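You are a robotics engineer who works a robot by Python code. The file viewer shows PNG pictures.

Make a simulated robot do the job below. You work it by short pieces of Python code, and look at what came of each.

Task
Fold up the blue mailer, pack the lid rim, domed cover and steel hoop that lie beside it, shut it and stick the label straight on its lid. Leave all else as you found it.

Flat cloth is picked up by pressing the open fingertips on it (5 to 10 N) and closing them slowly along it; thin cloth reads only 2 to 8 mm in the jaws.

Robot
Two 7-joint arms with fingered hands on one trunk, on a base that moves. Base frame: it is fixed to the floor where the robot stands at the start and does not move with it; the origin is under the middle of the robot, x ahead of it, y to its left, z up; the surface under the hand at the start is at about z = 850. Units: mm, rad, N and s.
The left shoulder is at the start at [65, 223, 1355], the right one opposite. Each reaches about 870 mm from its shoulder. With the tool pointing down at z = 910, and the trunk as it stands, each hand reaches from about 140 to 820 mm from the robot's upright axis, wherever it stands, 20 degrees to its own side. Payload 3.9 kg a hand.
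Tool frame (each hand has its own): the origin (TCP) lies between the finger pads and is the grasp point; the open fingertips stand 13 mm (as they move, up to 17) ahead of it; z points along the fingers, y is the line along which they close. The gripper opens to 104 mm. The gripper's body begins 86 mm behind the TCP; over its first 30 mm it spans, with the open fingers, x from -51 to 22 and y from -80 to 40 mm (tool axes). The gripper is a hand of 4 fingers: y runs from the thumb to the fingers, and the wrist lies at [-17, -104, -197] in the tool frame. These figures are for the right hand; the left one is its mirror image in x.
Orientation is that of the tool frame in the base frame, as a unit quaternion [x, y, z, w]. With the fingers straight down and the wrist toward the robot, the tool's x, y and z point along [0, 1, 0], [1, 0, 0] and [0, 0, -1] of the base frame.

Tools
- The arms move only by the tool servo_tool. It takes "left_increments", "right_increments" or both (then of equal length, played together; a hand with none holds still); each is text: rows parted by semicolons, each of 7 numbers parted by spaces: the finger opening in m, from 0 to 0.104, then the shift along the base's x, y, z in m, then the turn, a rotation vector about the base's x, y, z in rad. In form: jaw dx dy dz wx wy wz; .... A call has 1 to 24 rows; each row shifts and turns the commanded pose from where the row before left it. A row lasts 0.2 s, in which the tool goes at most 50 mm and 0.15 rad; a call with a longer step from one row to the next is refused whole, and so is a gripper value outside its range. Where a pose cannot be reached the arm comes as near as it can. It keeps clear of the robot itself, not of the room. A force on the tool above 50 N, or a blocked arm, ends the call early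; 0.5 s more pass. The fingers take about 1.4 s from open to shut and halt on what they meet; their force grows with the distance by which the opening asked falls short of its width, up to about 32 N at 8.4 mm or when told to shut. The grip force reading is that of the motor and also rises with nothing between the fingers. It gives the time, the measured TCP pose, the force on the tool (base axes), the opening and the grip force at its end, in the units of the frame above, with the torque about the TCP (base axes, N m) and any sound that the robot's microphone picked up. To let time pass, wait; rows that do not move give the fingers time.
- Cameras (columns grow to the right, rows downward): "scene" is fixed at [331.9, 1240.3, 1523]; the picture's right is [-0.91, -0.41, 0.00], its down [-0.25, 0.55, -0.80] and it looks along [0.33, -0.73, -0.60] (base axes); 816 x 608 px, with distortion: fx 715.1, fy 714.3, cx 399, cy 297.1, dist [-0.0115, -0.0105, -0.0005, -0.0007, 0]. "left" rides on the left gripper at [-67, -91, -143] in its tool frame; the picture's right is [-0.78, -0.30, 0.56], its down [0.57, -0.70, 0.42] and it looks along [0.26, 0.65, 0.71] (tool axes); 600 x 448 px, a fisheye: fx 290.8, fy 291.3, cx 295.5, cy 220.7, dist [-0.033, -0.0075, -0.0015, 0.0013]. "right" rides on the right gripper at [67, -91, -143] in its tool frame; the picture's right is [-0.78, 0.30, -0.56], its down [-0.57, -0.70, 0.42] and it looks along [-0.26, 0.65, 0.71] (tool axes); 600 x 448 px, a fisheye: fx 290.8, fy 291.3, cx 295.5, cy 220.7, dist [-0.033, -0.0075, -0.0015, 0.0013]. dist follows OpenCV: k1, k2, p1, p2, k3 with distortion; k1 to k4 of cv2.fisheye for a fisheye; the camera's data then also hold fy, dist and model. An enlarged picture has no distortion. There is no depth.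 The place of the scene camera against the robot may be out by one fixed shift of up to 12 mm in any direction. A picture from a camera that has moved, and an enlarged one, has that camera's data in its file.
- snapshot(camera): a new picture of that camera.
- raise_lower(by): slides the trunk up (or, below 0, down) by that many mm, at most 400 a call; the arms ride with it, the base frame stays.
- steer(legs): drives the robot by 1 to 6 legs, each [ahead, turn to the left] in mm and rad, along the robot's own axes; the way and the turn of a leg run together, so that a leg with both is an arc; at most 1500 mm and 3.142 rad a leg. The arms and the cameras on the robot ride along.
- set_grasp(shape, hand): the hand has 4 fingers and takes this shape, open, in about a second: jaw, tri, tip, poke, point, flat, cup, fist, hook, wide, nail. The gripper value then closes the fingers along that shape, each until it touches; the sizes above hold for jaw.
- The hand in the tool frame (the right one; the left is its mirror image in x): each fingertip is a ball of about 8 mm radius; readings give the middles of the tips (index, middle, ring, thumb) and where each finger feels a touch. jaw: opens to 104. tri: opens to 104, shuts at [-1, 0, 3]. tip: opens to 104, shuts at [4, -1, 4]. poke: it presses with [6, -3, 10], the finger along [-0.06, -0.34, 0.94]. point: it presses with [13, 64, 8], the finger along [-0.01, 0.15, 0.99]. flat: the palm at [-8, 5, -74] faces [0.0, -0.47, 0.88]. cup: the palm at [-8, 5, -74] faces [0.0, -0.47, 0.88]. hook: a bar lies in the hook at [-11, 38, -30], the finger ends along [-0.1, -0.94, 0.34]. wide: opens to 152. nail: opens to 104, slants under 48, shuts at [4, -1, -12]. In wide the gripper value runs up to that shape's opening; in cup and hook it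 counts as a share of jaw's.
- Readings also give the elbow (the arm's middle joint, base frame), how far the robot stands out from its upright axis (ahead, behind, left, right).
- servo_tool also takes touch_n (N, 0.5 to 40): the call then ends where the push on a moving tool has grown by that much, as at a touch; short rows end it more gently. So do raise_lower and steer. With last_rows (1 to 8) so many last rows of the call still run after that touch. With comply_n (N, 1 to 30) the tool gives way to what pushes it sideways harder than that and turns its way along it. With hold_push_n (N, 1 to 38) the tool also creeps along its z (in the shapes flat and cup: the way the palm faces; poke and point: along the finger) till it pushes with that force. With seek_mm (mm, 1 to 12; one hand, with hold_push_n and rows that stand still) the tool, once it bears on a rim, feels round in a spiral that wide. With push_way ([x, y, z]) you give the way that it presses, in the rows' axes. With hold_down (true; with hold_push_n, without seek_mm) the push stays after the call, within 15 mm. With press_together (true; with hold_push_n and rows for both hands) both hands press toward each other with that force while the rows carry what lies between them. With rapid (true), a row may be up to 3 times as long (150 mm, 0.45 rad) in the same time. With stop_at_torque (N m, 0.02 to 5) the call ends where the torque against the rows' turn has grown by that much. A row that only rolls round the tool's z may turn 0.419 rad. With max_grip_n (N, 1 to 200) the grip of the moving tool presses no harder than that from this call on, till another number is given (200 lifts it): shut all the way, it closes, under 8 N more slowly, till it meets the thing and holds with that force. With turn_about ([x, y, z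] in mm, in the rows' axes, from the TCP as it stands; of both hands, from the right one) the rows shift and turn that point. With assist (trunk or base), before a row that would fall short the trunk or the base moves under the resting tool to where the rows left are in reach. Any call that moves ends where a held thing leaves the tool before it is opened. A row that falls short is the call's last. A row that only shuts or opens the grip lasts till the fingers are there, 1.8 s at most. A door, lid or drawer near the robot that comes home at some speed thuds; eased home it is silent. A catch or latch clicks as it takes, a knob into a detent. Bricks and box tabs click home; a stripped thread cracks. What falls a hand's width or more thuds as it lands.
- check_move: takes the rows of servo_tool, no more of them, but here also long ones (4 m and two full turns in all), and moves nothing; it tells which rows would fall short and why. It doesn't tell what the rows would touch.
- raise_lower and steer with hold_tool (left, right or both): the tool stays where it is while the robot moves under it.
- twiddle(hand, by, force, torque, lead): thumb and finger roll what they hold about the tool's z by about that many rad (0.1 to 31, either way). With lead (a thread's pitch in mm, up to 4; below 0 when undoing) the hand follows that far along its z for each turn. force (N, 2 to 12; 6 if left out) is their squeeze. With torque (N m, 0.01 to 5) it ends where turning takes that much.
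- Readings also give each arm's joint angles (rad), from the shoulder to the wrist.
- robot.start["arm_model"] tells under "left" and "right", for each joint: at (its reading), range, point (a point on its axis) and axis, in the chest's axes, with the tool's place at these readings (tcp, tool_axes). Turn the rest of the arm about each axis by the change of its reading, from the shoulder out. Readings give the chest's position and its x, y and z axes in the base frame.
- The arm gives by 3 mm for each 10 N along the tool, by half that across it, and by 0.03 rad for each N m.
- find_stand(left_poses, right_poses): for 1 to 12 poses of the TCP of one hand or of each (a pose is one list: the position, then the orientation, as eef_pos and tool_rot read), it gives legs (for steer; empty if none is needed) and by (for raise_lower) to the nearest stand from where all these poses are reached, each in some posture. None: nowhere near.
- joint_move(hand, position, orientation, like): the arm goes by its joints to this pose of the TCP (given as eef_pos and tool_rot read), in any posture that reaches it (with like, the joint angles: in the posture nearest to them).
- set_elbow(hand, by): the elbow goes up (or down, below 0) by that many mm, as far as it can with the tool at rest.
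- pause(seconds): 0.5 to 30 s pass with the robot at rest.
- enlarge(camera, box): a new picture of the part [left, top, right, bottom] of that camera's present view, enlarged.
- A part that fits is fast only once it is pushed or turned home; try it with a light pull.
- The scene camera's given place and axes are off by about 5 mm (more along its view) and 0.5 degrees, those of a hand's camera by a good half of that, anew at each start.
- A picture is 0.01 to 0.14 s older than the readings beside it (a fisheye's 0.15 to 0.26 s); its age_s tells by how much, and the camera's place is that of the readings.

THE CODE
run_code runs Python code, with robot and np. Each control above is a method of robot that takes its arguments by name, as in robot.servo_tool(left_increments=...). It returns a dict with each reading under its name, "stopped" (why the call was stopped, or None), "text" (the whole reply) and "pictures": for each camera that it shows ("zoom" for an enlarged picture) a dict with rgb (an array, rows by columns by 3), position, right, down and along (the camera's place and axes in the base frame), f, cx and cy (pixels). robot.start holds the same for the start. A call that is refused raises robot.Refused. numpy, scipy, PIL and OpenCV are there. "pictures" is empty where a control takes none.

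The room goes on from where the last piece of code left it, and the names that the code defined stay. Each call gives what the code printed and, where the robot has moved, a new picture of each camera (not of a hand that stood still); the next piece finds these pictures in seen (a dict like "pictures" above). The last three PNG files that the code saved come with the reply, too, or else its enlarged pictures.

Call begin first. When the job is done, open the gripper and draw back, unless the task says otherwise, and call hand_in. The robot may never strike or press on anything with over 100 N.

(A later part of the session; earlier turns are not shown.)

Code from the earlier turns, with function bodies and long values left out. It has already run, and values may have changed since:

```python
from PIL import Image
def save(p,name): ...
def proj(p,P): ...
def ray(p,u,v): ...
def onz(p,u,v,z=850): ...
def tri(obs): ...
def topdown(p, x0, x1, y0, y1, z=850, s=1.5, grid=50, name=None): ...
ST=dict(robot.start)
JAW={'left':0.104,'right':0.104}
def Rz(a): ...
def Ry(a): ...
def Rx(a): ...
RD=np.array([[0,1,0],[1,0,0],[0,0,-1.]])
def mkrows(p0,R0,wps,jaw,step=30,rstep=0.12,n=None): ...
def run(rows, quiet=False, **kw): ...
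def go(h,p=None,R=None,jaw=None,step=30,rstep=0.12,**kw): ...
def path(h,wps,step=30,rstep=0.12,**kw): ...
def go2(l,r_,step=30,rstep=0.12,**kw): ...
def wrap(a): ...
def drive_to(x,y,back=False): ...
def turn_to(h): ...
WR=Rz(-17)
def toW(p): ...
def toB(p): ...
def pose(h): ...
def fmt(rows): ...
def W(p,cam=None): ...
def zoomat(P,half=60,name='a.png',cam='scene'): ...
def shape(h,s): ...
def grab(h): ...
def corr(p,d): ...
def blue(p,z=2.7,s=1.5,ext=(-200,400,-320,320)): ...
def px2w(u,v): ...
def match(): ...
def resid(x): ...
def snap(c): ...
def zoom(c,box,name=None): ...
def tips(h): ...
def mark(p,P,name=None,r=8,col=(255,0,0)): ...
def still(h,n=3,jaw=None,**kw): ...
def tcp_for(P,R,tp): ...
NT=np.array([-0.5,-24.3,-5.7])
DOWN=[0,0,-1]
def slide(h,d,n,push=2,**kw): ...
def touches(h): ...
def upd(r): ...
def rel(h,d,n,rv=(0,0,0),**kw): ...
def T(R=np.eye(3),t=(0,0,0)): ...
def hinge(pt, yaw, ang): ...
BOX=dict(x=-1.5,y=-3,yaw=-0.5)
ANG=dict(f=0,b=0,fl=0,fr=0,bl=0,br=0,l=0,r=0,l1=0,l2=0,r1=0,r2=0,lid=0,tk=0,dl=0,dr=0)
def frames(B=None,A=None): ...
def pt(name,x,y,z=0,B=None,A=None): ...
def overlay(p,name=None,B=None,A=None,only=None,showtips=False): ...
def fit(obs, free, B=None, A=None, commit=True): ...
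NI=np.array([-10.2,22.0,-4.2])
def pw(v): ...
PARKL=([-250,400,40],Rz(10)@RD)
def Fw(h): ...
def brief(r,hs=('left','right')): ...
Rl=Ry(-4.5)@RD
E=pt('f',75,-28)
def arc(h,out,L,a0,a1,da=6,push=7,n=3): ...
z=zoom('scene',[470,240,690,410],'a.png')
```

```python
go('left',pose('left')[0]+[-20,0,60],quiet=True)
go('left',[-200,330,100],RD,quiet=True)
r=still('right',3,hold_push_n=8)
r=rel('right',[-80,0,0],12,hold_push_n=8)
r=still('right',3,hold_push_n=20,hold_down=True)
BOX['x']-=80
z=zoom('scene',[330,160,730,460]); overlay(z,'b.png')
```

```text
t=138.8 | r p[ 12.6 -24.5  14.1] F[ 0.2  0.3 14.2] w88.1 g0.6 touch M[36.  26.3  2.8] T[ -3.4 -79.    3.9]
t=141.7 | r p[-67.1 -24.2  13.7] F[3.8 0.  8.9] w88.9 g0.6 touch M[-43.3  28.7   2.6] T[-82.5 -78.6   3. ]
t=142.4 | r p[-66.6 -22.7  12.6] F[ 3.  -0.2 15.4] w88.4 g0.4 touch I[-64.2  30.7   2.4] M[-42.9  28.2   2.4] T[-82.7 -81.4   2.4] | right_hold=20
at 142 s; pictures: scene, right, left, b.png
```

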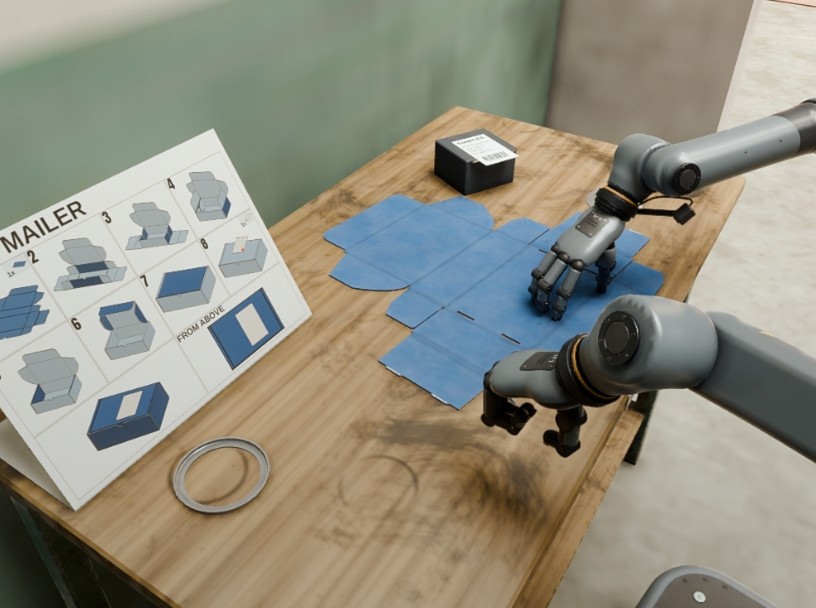

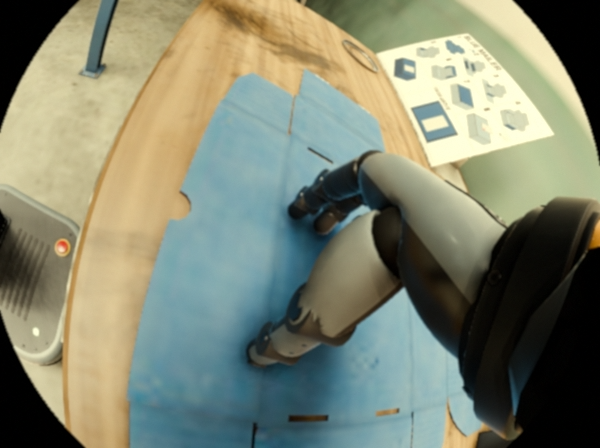

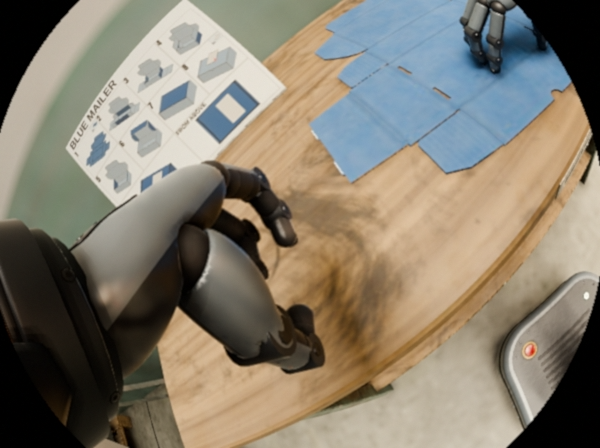

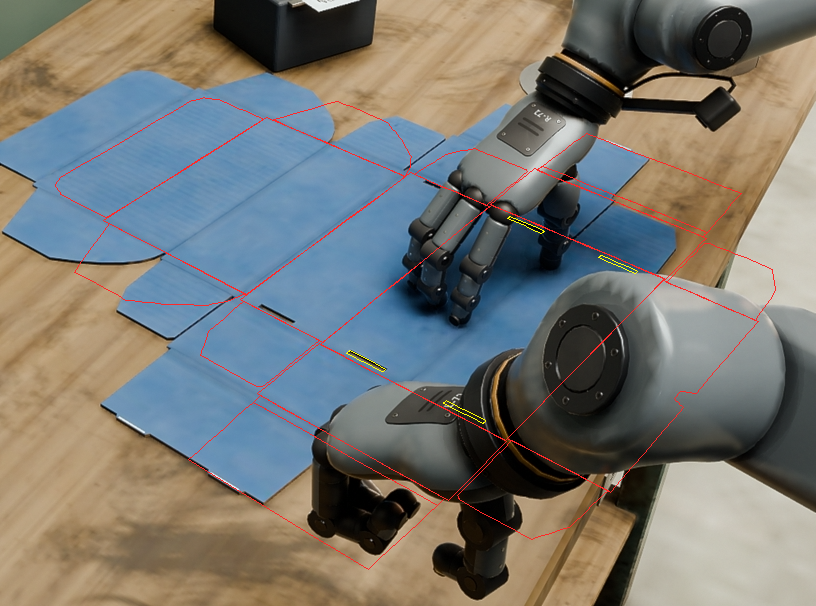

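```python
BOX['x']+=80
rel('right',[0,0,70],4,quiet=True)
shape('right','nail')
Rn=Ry(7)@RD
NIr=NI*[-1,1,1]
El=pt('l2',30,-73); Er=pt('r2',30,73); print(El,Er)
go2((tcp_for([El[0]+10,El[1],60],Rn,NI),Rn,0.04),(tcp_for([Er[0]+10,Er[1],60],Rn,NIr),Rn,0.04),quiet=True)
go2((tcp_for([El[0]+10,El[1],7],Rn,NI),Rn,0.04),(tcp_for([Er[0]+10,Er[1],7],Rn,NIr),Rn,0.04))
for h in('left','right'):
    go(h,pose(h)[0]-[0,0,12],step=1.5,touch_n=2)
    slide(h,[0,0,0],3,push=2)
rows=[[0.04,-0.003,0,0,0,0,0]]*10
r=run({'left':rows,'right':rows},hold_push_n=2,push_way=DOWN)
```

```text
right nail [[11.9, 57.7, 2.6], [-11.6, -3.1, -41.0], [-30.0, -6.6, -52.4], [0.1, -60.5, 0.5]] 103.5 None
[ 73.9 230.2   2.7] [  75.5 -232.8    2.7]
t=149.0 | l p[ 61.2 241.2   5.3] F[0.4 0.2 0.3] w40.5 g0.1 | r p[  64.  -240.3    5.6] F[-0.3 -0.6  0.3] w40.4 g0.0
t=151.0 STOP:stopped in row 7 (left hand): the force on the tool changed by as much as was asked; the commanded p | l p[ 61.3 241.3  -1.6] F[ 0.3 -0.4  1.3] w40.2 g0.1 touch I[ 88.8 231.    0.3]
t=152.1 | l p[ 60.9 241.   -1.3] F[-0.4  0.3  1.7] w40.5 g0.1 touch I[ 89.3 231.7  -0.6]
t=153.8 STOP:stopped in row 6 (right hand): the force on the tool changed by as much as was asked; the commanded  | r p[  63.1 -241.5   -0.4] F[-0.6  0.1  2. ] w40.8 g0.1 touch I[  90.5 -230.8    0.6]
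t=154.8 | r p[  63.3 -241.6   -0.4] F[-0.6  0.3  1.4] w40.6 g0.2 touch I[  90.9 -231.5   -0.2]
t=157.3 | l p[ 31.5 240.8  -0.5] F[ 0.6 -0.2  2.9] w40.0 g0.0 touch I[ 58.9 230.8   0.5] | r p[  32.2 -241.4   -1.7] F[-0.1  0.5  1.8] w39.9 g0.0 touch I[  58.2 -231.1   -1.2]
at 157 s; pictures: scene, right, left
```

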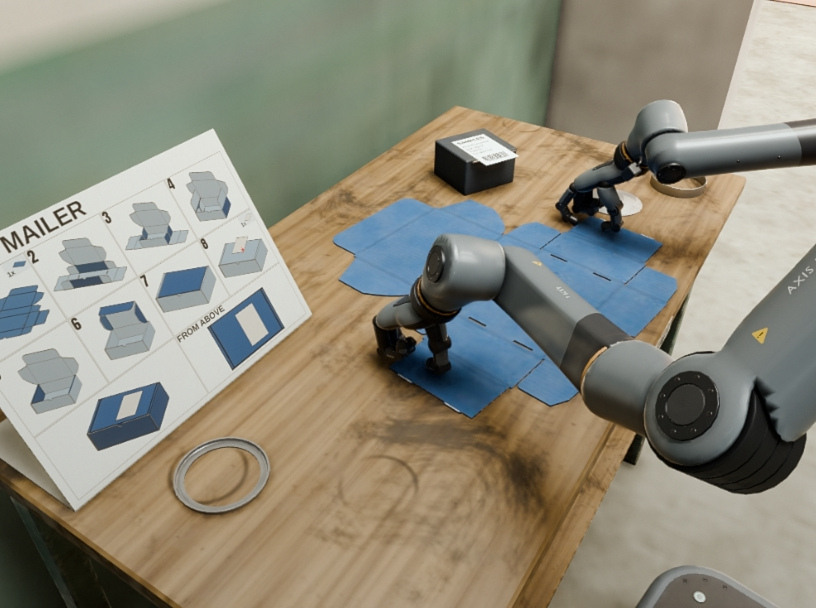

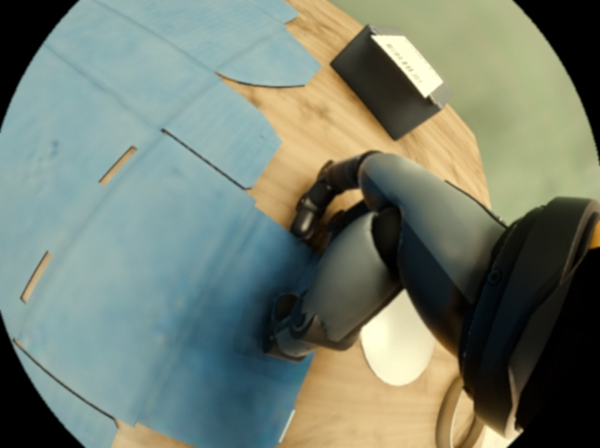

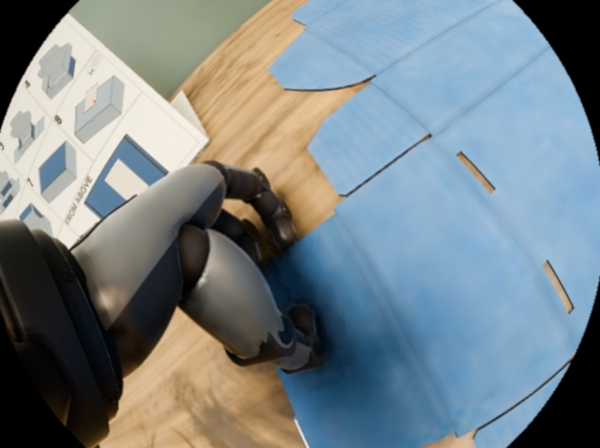

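```python
rows=[[0.04,-0.004,0,0,0,0,0]]*15
r=run({'left':rows,'right':rows},hold_push_n=2,push_way=DOWN)
rows=[[0.04,0.003,0,0.001,0,0,0]]*2+[[0.04,0,0,0.025,0,0,0]]*4
r=run({'left':rows,'right':rows},quiet=True)
go2(([-200,430,120],RD),([-100,-280,120],RD),quiet=True)
BOX['x']-=80
z=zoom('scene',[330,160,730,460]); overlay(z,'b.png')
pr=snap('right'); topdown(pr,-280,120,-320,200,z=1,s=1.6,name='a.png')
```

```text
t=160.8 | l p[-28.3 241.1  -1.1] F[1.2 0.5 2.4] w40.0 g0.0 touch I[ -1.4 230.9   0.1] | r p[ -25.8 -240.6   -0.3] F[0.9 0.1 3.4] w40.5 g0.0 touch I[   0.4 -229.8    0.4]
at 165 s; pictures: scene, right, left, b.png, a.png
```

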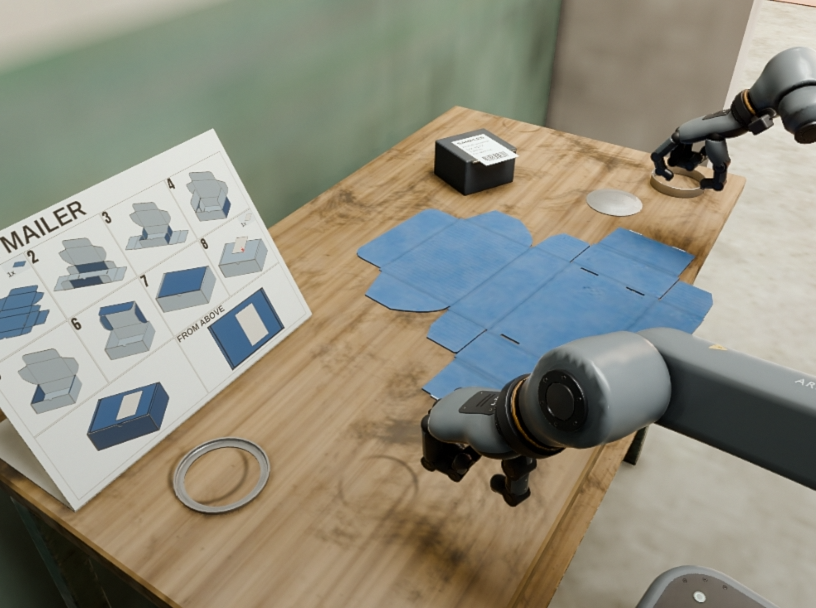

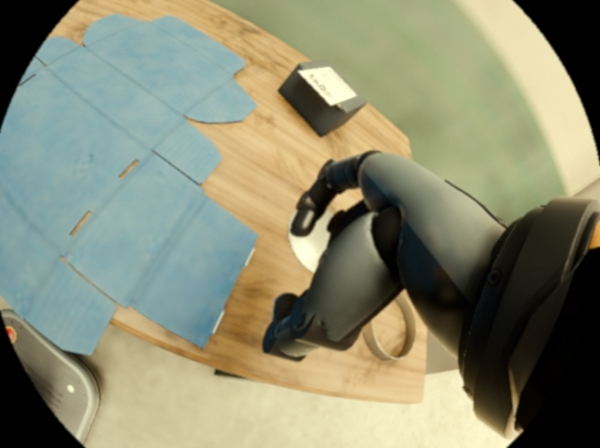

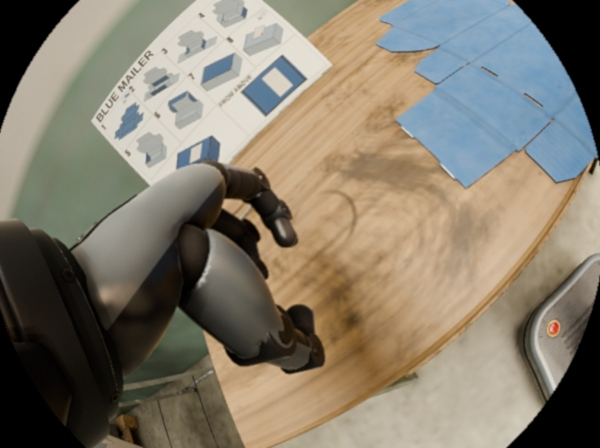

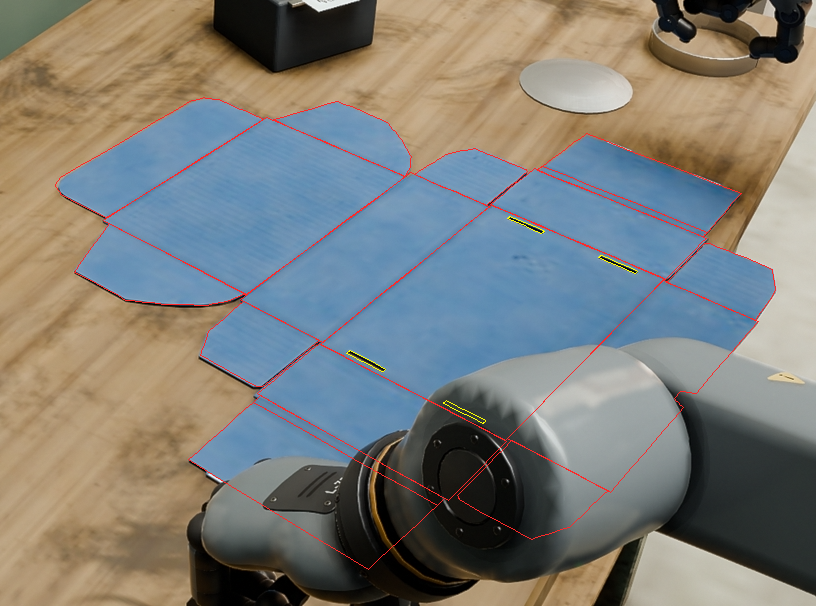

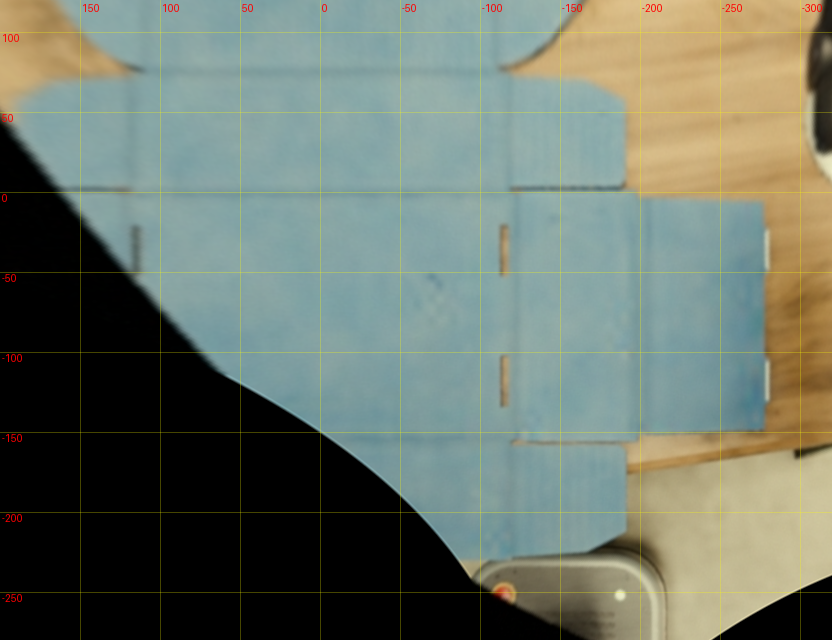

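```python
r=upd(robot.steer(legs=[[-90,0]],hold_tool='both')); brief(r); print(r['robot x, y, heading'])
shape('left','jaw')
def holddown(h,xy,R,force=20,jaw=0.09,ztop=110):
    go(h,[xy[0],xy[1],ztop],R,jaw=jaw,quiet=True)
    go(h,[xy[0],xy[1],22],R,quiet=True)
    go(h,[xy[0],xy[1],8],R,step=3,touch_n=3,quiet=True)
    return still(h,5,hold_push_n=force,hold_down=True)
holddown('left',(-70,52),Rz(-90)@RD,jaw=0.08)
TTr=np.array([1.0,-28.8,-13.0]); TTl=TTr*[-1,1,1]
R0=Ry(-28)@RD
P0=pt('f',64,60,-14); print(P0)
go('right',tcp_for(P0+[-35,0,110],R0,TTr),R0,jaw=0.04,quiet=True)
r=go('right',tcp_for(P0+[-30,0,0],R0,TTr),R0,touch_n=5); print(tips('right'))
```

```text
t=167.8 | l p[-202.4  429.   120.1] F[0.2 0.1 0.2] w40.0 g0.1 | r p[-100.2 -277.7  119. ] F[ 0.3  0.3 -0.5] w41.1 g0.0
[-71.9, 494.5, -0.299]
left jaw [[-12.7, 56.5, 3.5], [11.5, 56.2, 4.4], [35.0, 51.9, 1.8], [0.1, -58.8, 1.6]] 91.0 None
t=174.8 STOP:stopped in row 4 (left hand): the force on the tool changed by as much as was asked; the commanded p | l p[-68.   52.7  14.9] F[ 0.7 -0.4  0.5] w80.0 g0.0 touch M[-53.4   4.2   2. ]
t=176.1 | l p[-67.8  49.4  14.3] F[-2.8  0.8 14.7] w78.9 g0.0 touch M[-59.9   3.    3.1] T[-71.8 105.    3.2] | left_hold=20
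[-218.1  -62.1  -11.3]
t=184.2 | r p[-212.   -65.9  -11.2] F[ 0.1  0.9 -0.9] w41.1 g0.1 | left_hold=20
[[-193.8  -55.3   11.1]
 [-237.4  -77.9   27.8]
 [-244.1  -96.    33.4]
 [-244.8  -65.3  -13.1]]
at 184 s; pictures: scene, right, left
```

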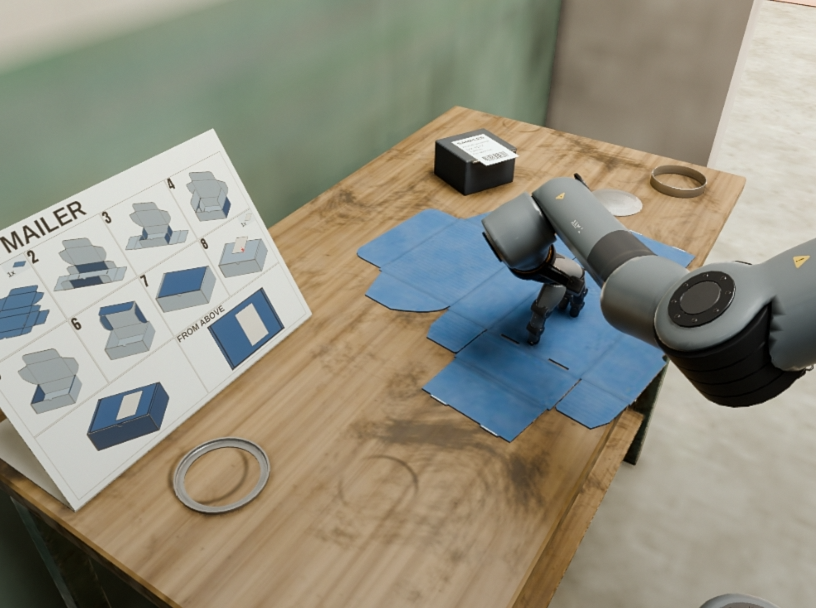

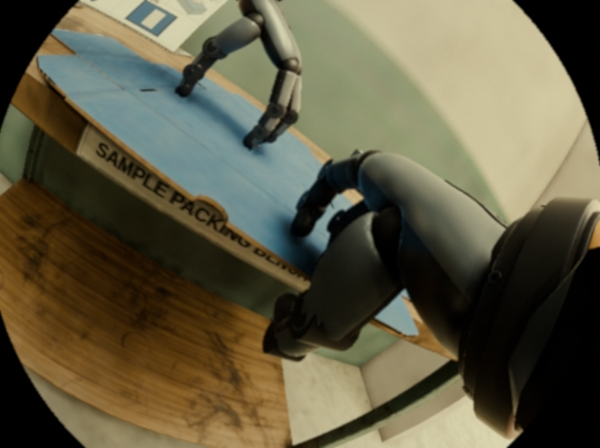

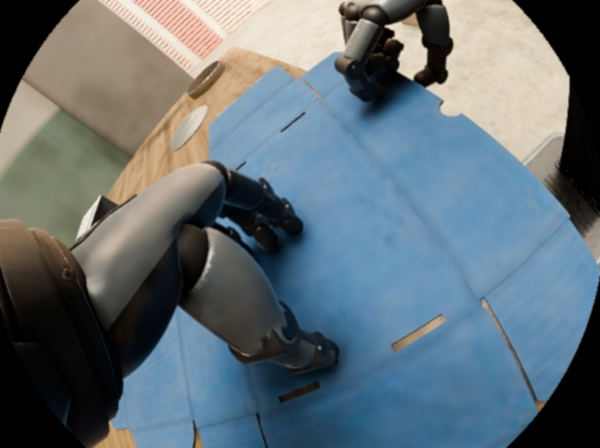

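```python
go('right',tcp_for(P0+[0,0,2],R0,TTr),R0,touch_n=5,step=8)
def foldpath(h,panel,key,angs,s,y,Rf,tp,off=-10.7,**kw):
    wps=[]
    for a in angs:
        R=Rf(a); P=pt(panel,s(a) if callable(s) else s,y,off,A={key:a}); wps.append((tcp_for(P,R,tp),R))
    return path(h,wps,**kw)
Rf=lambda a: Ry(np.interp(a,[0,50,90,130],[-28,-5,5,25]))@RD
for angs in ([5,10],[15,20],[25,30],[38,45],[52,60],[68,75],[82,90]):
    r=foldpath('right','f','f',angs,63,60,Rf,TTr,step=8,touch_n=12)
    if r['stopped']: break
    still('right',3)
```

```text
t=185.7 | r p[-186.3  -62.2   -6.8] F[-0.3  0.9 -0.4] w40.3 g0.0 touch T[-219.5  -62.6    0.6] | left_hold=20
t=186.6 | r p[-187.3  -62.4    3.2] F[-0.1  0.5 -4. ] w39.2 g0.0 touch T[-217.8  -61.7   10.2] | left_hold=20
t=187.4 | r p[-187.2  -62.5    3.2] F[ 0.   0.4 -2.7] w39.2 g0.1 touch T[-218.3  -61.8   10.9] | left_hold=20
t=188.2 | r p[-185.5  -63.3   10.2] F[-0.5 -0.1 -4.9] w39.7 g0.2 touch T[-215.7  -62.2   20.3] | left_hold=20
t=188.9 | r p[-185.6  -63.2   10.5] F[-1.   0.5 -4.2] w39.1 g0.0 touch T[-215.4  -63.5   20.5] | left_hold=20
t=189.8 | r p[-181.3  -63.8   20.2] F[-0.9 -0.1 -4.6] w38.9 g0.1 touch T[-208.8  -64.3   31.6] | left_hold=20
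t=190.5 | r p[-181.6  -63.9   20.3] F[-1.1  0.3 -4.6] w38.9 g0.1 touch T[-208.7  -63.6   31.7] | left_hold=20
t=191.5 | r p[-177.1  -63.2   28.6] F[-1.7 -1.6 -4.1] w39.7 g0.0 touch T[-204.   -63.3   43. ] | left_hold=20
t=192.2 | r p[-177.1  -63.2   29. ] F[-1.5 -0.4 -3.7] w39.0 g0.0 touch T[-203.7  -62.8   44. ] | left_hold=20
t=193.4 | r p[-166.4  -63.3   40.1] F[-2.6 -0.2 -4.9] w39.2 g0.1 touch T[-189.9  -63.2   55.2] | left_hold=20
t=194.4 | r p[-166.1  -63.3   40.1] F[-2.1 -0.1 -3.6] w39.3 g0.0 touch T[-189.5  -62.9   54.8] | left_hold=20
t=195.4 | r p[-152.8  -61.5   47.3] F[-3.8 -1.4 -3. ] w39.5 g0.0 touch T[-174.2  -62.1   64. ] | left_hold=20
t=196.1 | r p[-152.7  -62.5   46.8] F[-3.1 -1.4 -2.2] w39.3 g0.1 touch T[-174.1  -60.8   62.7] | left_hold=20
t=197.3 | r p[-137.5  -62.2   52.8] F[-3.8  0.3 -1.1] w39.1 g0.1 touch T[-158.7  -61.9   68.5] | left_hold=20
t=198.0 | r p[-137.5  -62.2   53. ] F[-3.2  0.1 -1.7] w39.1 g0.0 touch T[-157.8  -61.1   68.5] | left_hold=20
at 198 s; pictures: scene, right
```

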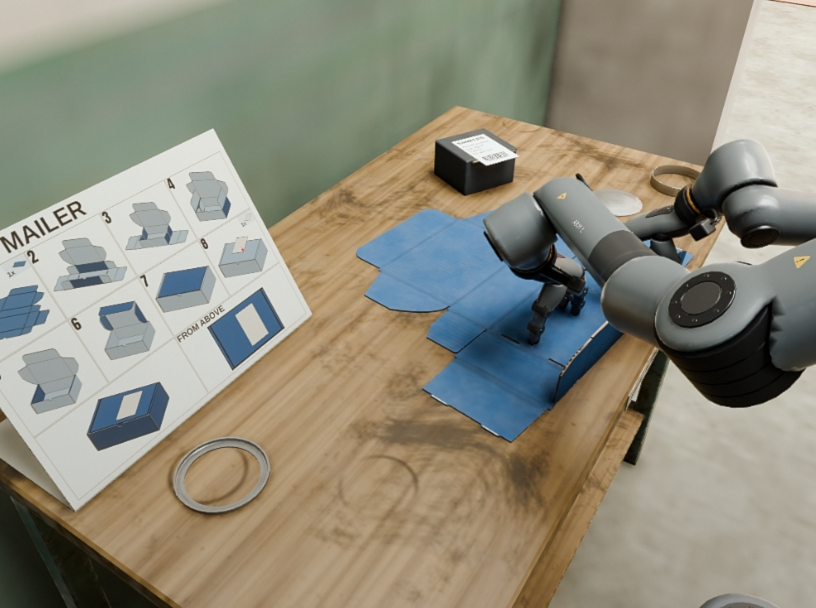

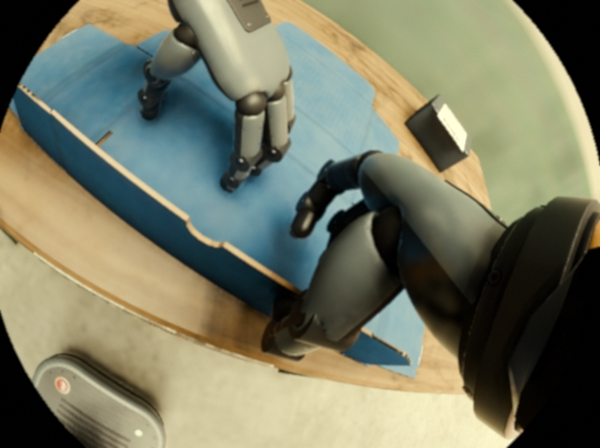

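```python
for angs in ([82],[74],[66],[58],[50]):
    r=foldpath('right','f','f',angs,63,60,lambda a:Rf(90),TTr,step=8,quiet=True)
    still('right',3)
z=zoom('scene',[500,290,680,425]); overlay(z,'a.png',A={'f':60})
```

```text
t=199.6 | r p[-144.   -62.8   46.9] F[-2.1  0.4  0.1] w38.5 g0.2 touch T[-165.3  -61.9   64.8] | left_hold=20
t=201.4 | r p[-155.1  -63.    44.4] F[-1.3 -0.2  0. ] w39.7 g0.0 touch T[-175.1  -62.2   62.3] | left_hold=20
t=202.7 | r p[-161.5  -63.3   41.5] F[-0.4  0.3 -0.1] w38.7 g0.0 touch T[-181.7  -63.4   60.5] | left_hold=20
t=204.2 | r p[-169.1  -63.3   35.5] F[-0.1  0.1 -0.2] w39.6 g0.1 | left_hold=20
t=205.7 | r p[-176.1  -62.8   27.1] F[ 0.1 -0.2  0.3] w39.6 g0.1 | left_hold=20
at 206 s; pictures: scene, right, a.png
```

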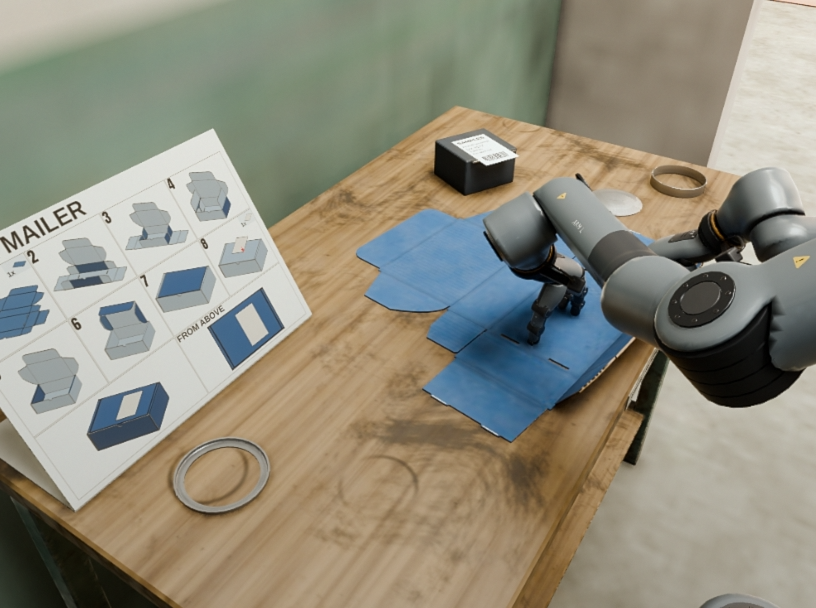

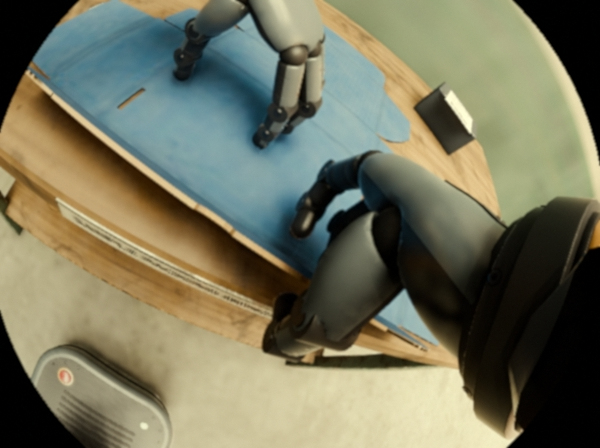

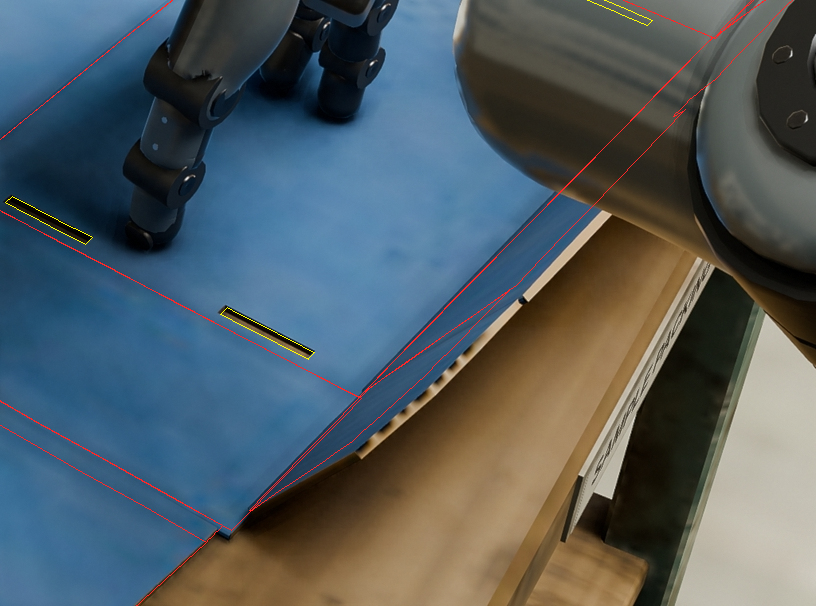

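```python
Rf=lambda a: Ry(np.interp(a,[0,50,90,130],[-28,-5,5,30]))@RD
r=foldpath('right','f','f',[60,70,80,90,100],63,60,Rf,TTr,step=8,touch_n=12)
r=foldpath('right','f','f',[107,114,120],63,60,Rf,TTr,step=8,touch_n=12); still('right',3)
z=zoom('scene',[500,290,680,425]); overlay(z,'a.png',A={'f':120})
r=foldpath('right','f','f',[110,100,90,80,70],63,60,Rf,TTr,step=8)
robot.pause(seconds=2)
z=zoom('scene',[500,290,680,425]); overlay(z,'b.png',A={'f':85})
```

```text
t=208.5 | r p[-129.7  -63.8   49.6] F[-2.8  0.5 -1.5] w39.4 g0.0 touch T[-148.8  -62.4   67.8] | left_hold=20
t=209.9 | r p[-109.1  -62.7   39.4] F[-3.7 -0.5  1.7] w39.2 g0.2 touch T[-125.2  -63.7   57.7] | left_hold=20
t=210.5 | r p[-109.2  -62.7   39.4] F[-3.9 -0.5  0.9] w39.2 g0.1 touch T[-124.4  -63.5   56.8] | left_hold=20
t=212.9 | r p[-156.7  -61.8   44.1] F[ 0.1  0.2 -0.3] w39.6 g0.1 | left_hold=20
at 215 s; pictures: scene, right, a.png, b.png
```

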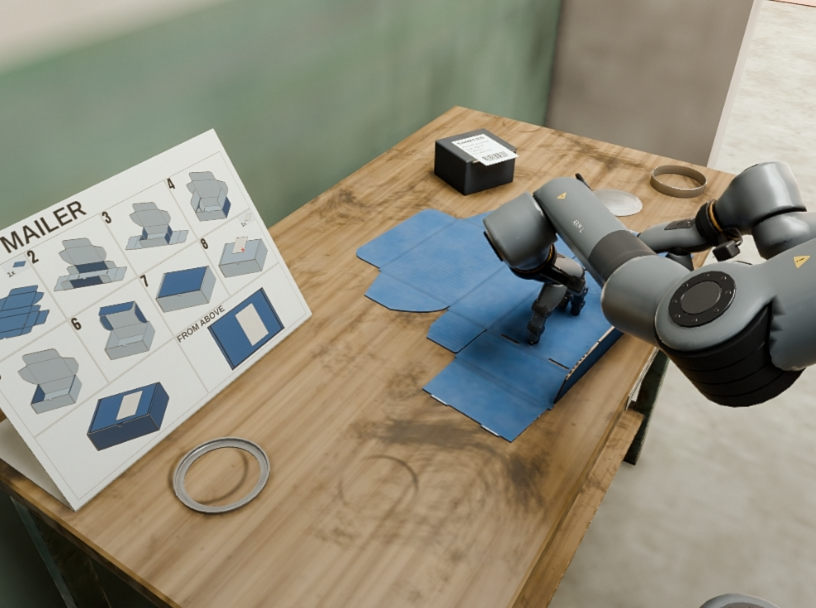

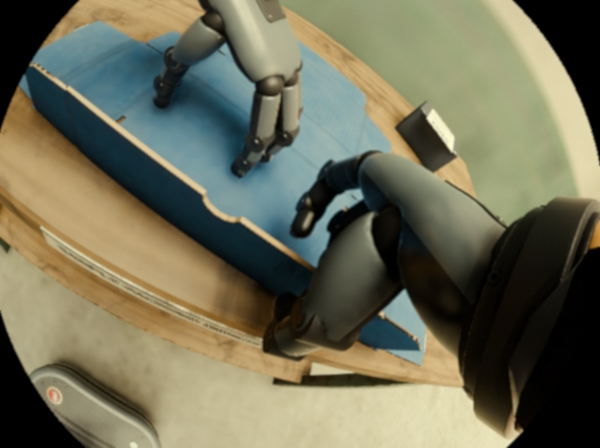

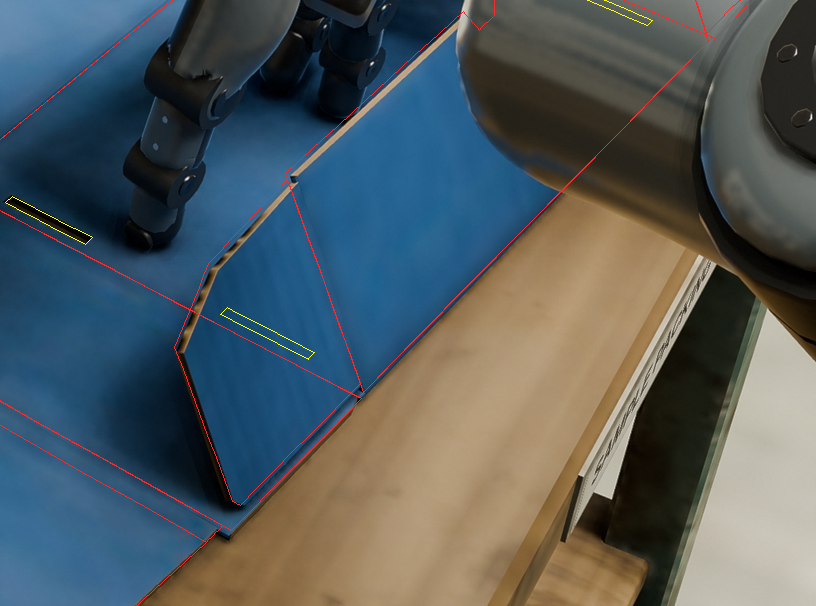

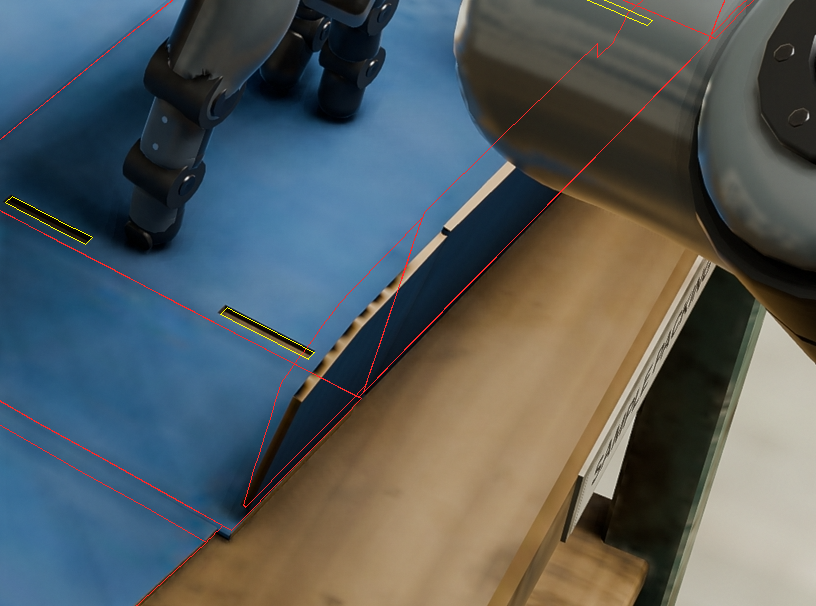

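```python
r=foldpath('right','f','f',[80,90,100,110,118,124,130],63,60,Rf,TTr,step=8,touch_n=12); still('right',4)
r=foldpath('right','f','f',[120,110,100,90,80,72],63,60,Rf,TTr,step=8,quiet=True)
go('right',pose('right')[0]+[0,0,60],quiet=True)
robot.pause(seconds=3)
z=zoom('scene',[500,290,680,425]); overlay(z,'b.png',A={'f':88})
r=upd(robot.set_grasp(shape='hook',hand='right')); print(r['right_fingertips'],r['right_grip_width']); JAW['right']=0.104
```

```text
t=217.7 | r p[-103.6  -63.7   33.6] F[-3.4  0.4  2.3] w39.4 g0.0 touch T[-118.2  -64.1   53.4] | left_hold=20
t=218.7 | r p[-103.9  -64.1   33.6] F[-3.4 -0.4  1.6] w39.3 g0.1 touch T[-117.6  -65.3   53.4] | left_hold=20
[[10.9, 36.8, -14.0], [-11.5, 37.5, -10.2], [-33.3, 35.4, -13.3], [49.7, 47.9, -41.1]] 40.1
at 227 s; pictures: scene, right, b.png
```

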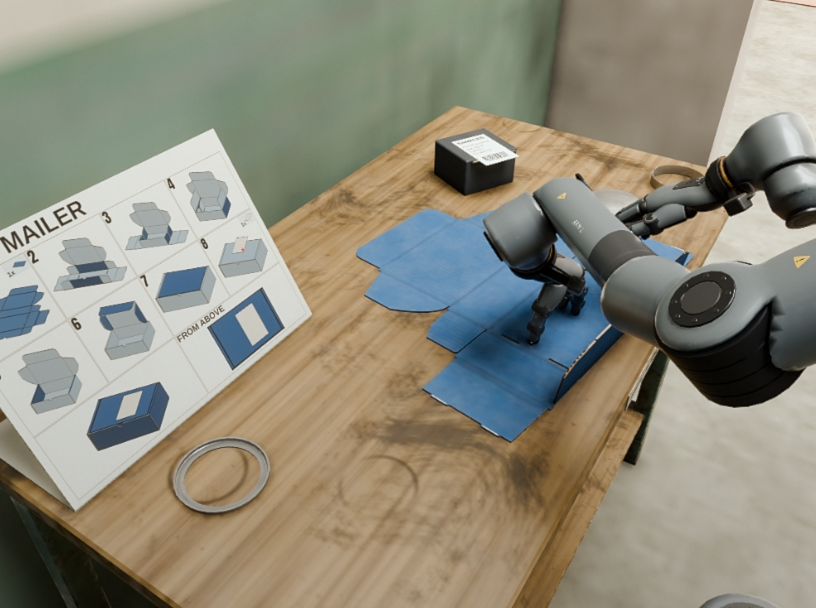

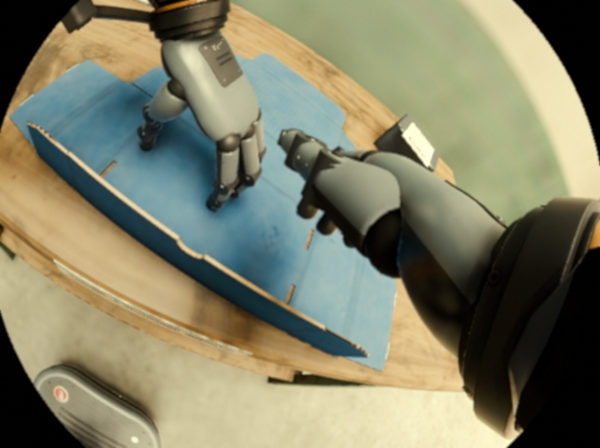

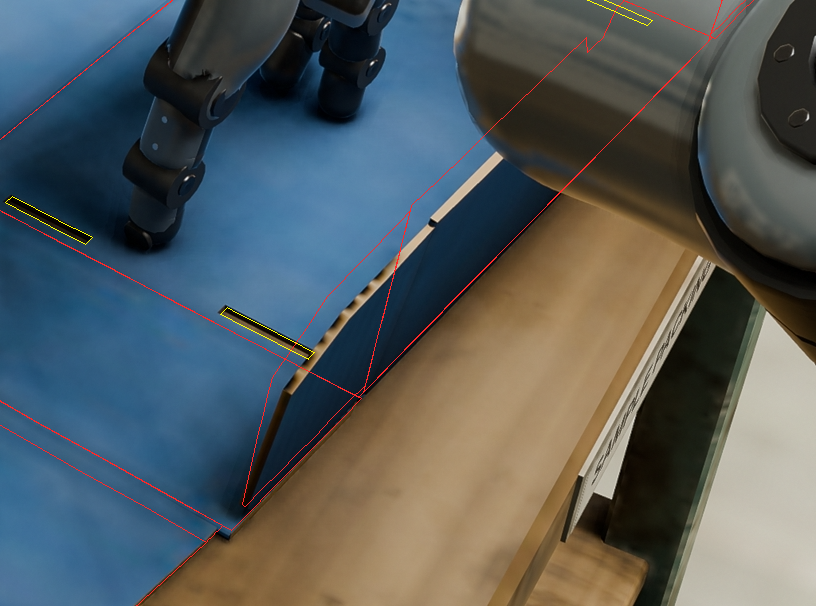

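```python
za=z
robot.pause(seconds=20)
z=zoom('scene',[500,290,680,425])
I=np.hstack([za['rgb'][150:520,200:500],z['rgb'][150:520,200:500]]); Image.fromarray(I).save('a.png')
fit([(za,(429,221),'f',(75,-117))],['f'])
```

```text
{'f': np.float64(83.0)} res [1.5]
at 247 s; pictures: scene, a.png
```

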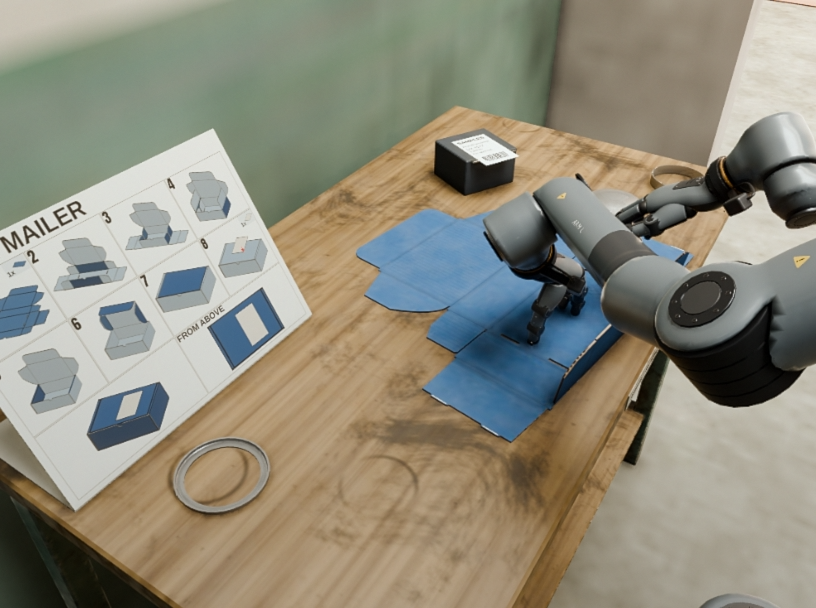

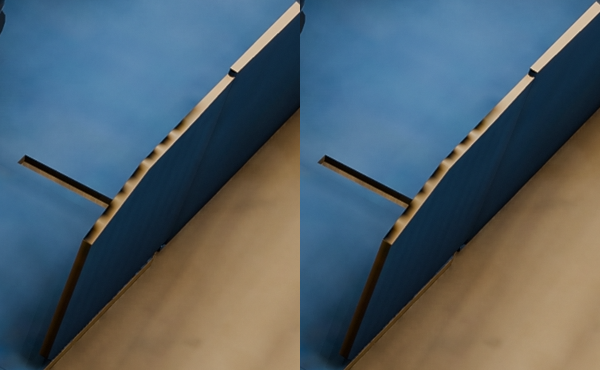

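```python
shape('right','nail')
go('right',jaw=0.04,quiet=True)
Rf=lambda a: Ry(np.interp(a,[0,50,90,130,145],[-28,-5,5,28,33]))@RD
r=go('right',tcp_for(pt('f',63,60,-10.7,A={'f':72}),Rf(72),TTr),Rf(72),touch_n=5,quiet=True)
r=foldpath('right','f','f',[80,90,100,110,118,124,130,135,140],63,60,Rf,TTr,step=8,touch_n=12); still('right',4)
z=zoom('scene',[500,290,680,425]); overlay(z,'a.png',A={'f':138})
r=foldpath('right','f','f',[130,120,110,100,90,80,72],63,60,Rf,TTr,step=8,quiet=True)
go('right',pose('right')[0]+[0,0,60],quiet=True)
z=zoom('scene',[500,290,680,425]); overlay(z,'b.png',A={'f':88})
```

```text
right nail [[11.5, 57.5, 3.0], [-10.5, -3.2, -42.8], [-30.7, -6.7, -51.6], [7.6, -53.9, 3.2]] 93.3 None
t=255.6 | r p[-97.9 -63.5  25.7] F[-4.2  0.1  2. ] w40.1 g0.1 touch T[-115.2  -68.3   41.3] | left_hold=20
t=256.7 | r p[-98.2 -63.7  25.7] F[-4.8  0.2  1.9] w40.1 g0.0 touch T[-114.6  -67.1   42.6] | left_hold=20
at 261 s; pictures: scene, a.png, b.png
```

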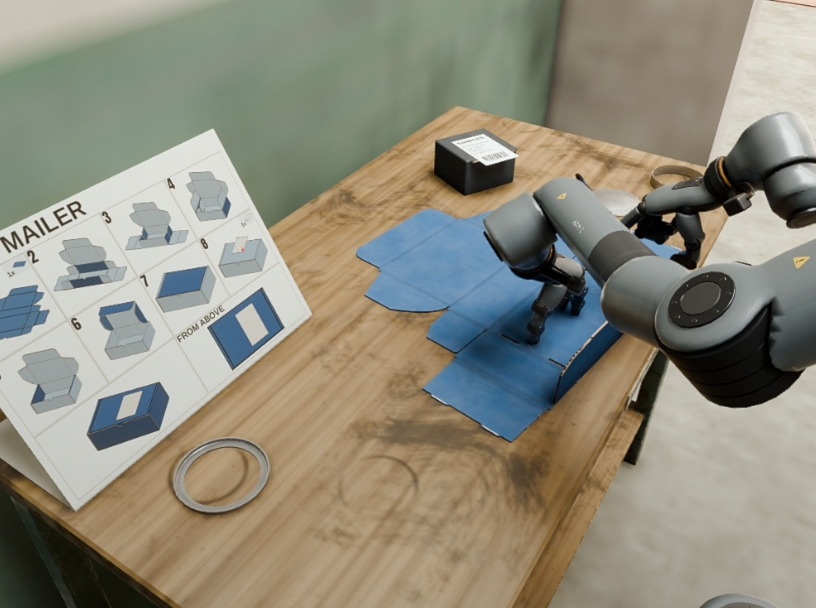

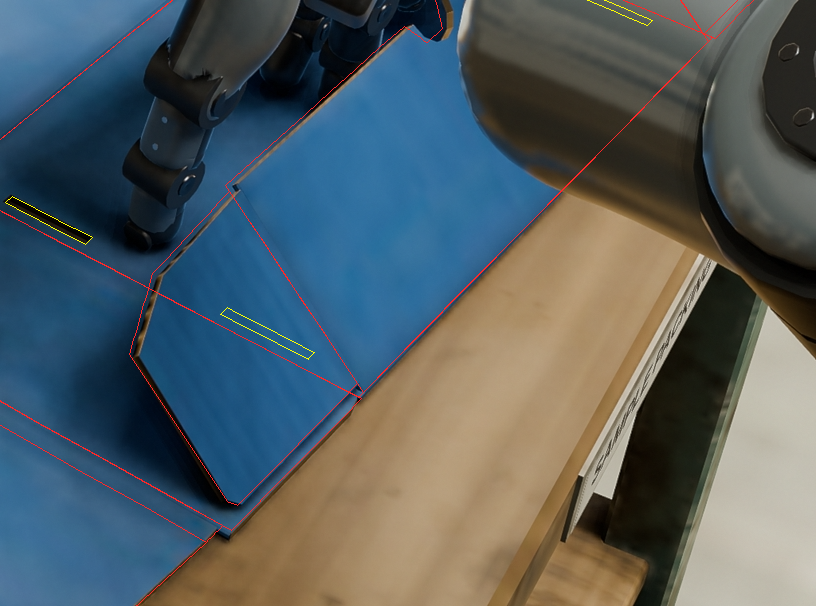

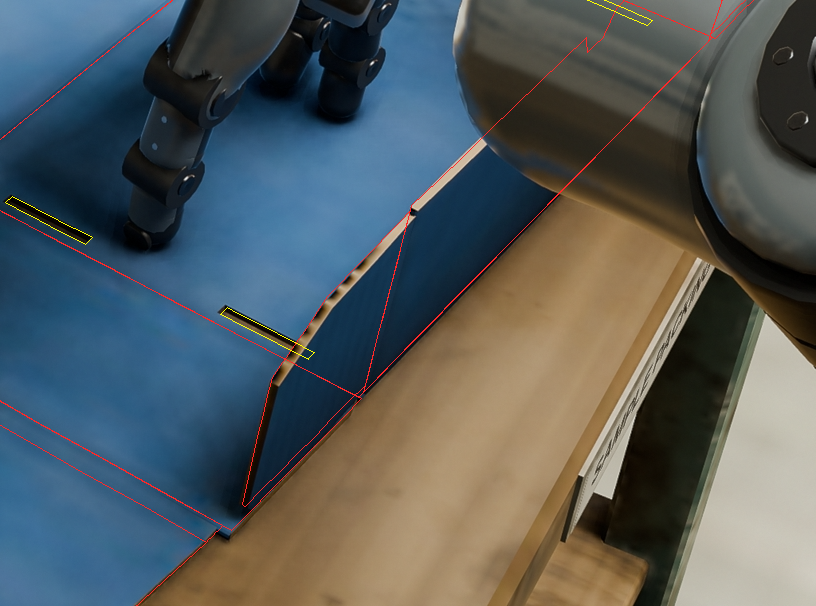

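```python
ANG['f']=88
rel('left',[0,0,110],5,quiet=True)
go('right',[-120,-180,150],RD,quiet=True)
r=upd(robot.steer(legs=[[85,0]])); print(r['stopped'],r['robot x, y, heading'])
shape('right','hook')
holddown('left',(-45,30),Rz(-80)@RD,force=30,jaw=0.1,ztop=125)
NH=np.array([-11.5,33.5,-2.5])
Rh=Rz(-20)@Ry(-6)@RD
E=pt('dr',30,130); nrm=Rz(-20)@np.array([1.,0,0]); print(E)
P=E+nrm*9; P[2]=0
def chk(h,wps):
    p0,R0=pose(h); rows=[]
    for p1,R1 in wps:
        rows+=mkrows(p0,R0,[(p1,R1)],JAW[h],n=1); p0=np.array(p1,float);R0=R1
    r=robot.check_move(**{h+'_increments':fmt(rows)}); print(r['text'])
chk('right',[(tcp_for(P+[0,0,120],Rh,NH),Rh),(tcp_for(P,Rh,NH),Rh)])
```

```text
None [9.1, 469.8, -0.293]
right hook [[10.5, 34.8, -16.1], [-11.4, 40.5, -8.1], [-32.3, 34.1, -14.3], [48.4, 49.4, -42.2]] 40.0 None
t=272.2 STOP:stopped in row 5 (left hand): the force on the tool changed by as much as was asked; the commanded p | l p[-46.4  28.2  16.2] F[0.  0.2 0.8] w95.6 g0.0 touch M[-25.4 -30.1   3.1]
t=273.7 | l p[-45.2  26.7  12.2] F[-3.7  3.2 20.2] w96.3 g0.1 touch M[-26.7 -29.2   2.3] T[-55.7  85.4   2.4] | left_hold=30
[ 204.7 -139.6    2.7]
every row is in reach
right fingertips at the last pose, as now bent (base frame): [[699.0, 139.0, 862.0], [690.0, 121.0, 856.0], [672.0, 106.0, 861.0], [733.0, 165.0, 889.0]]
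at 274 s; pictures: scene, right, left
```

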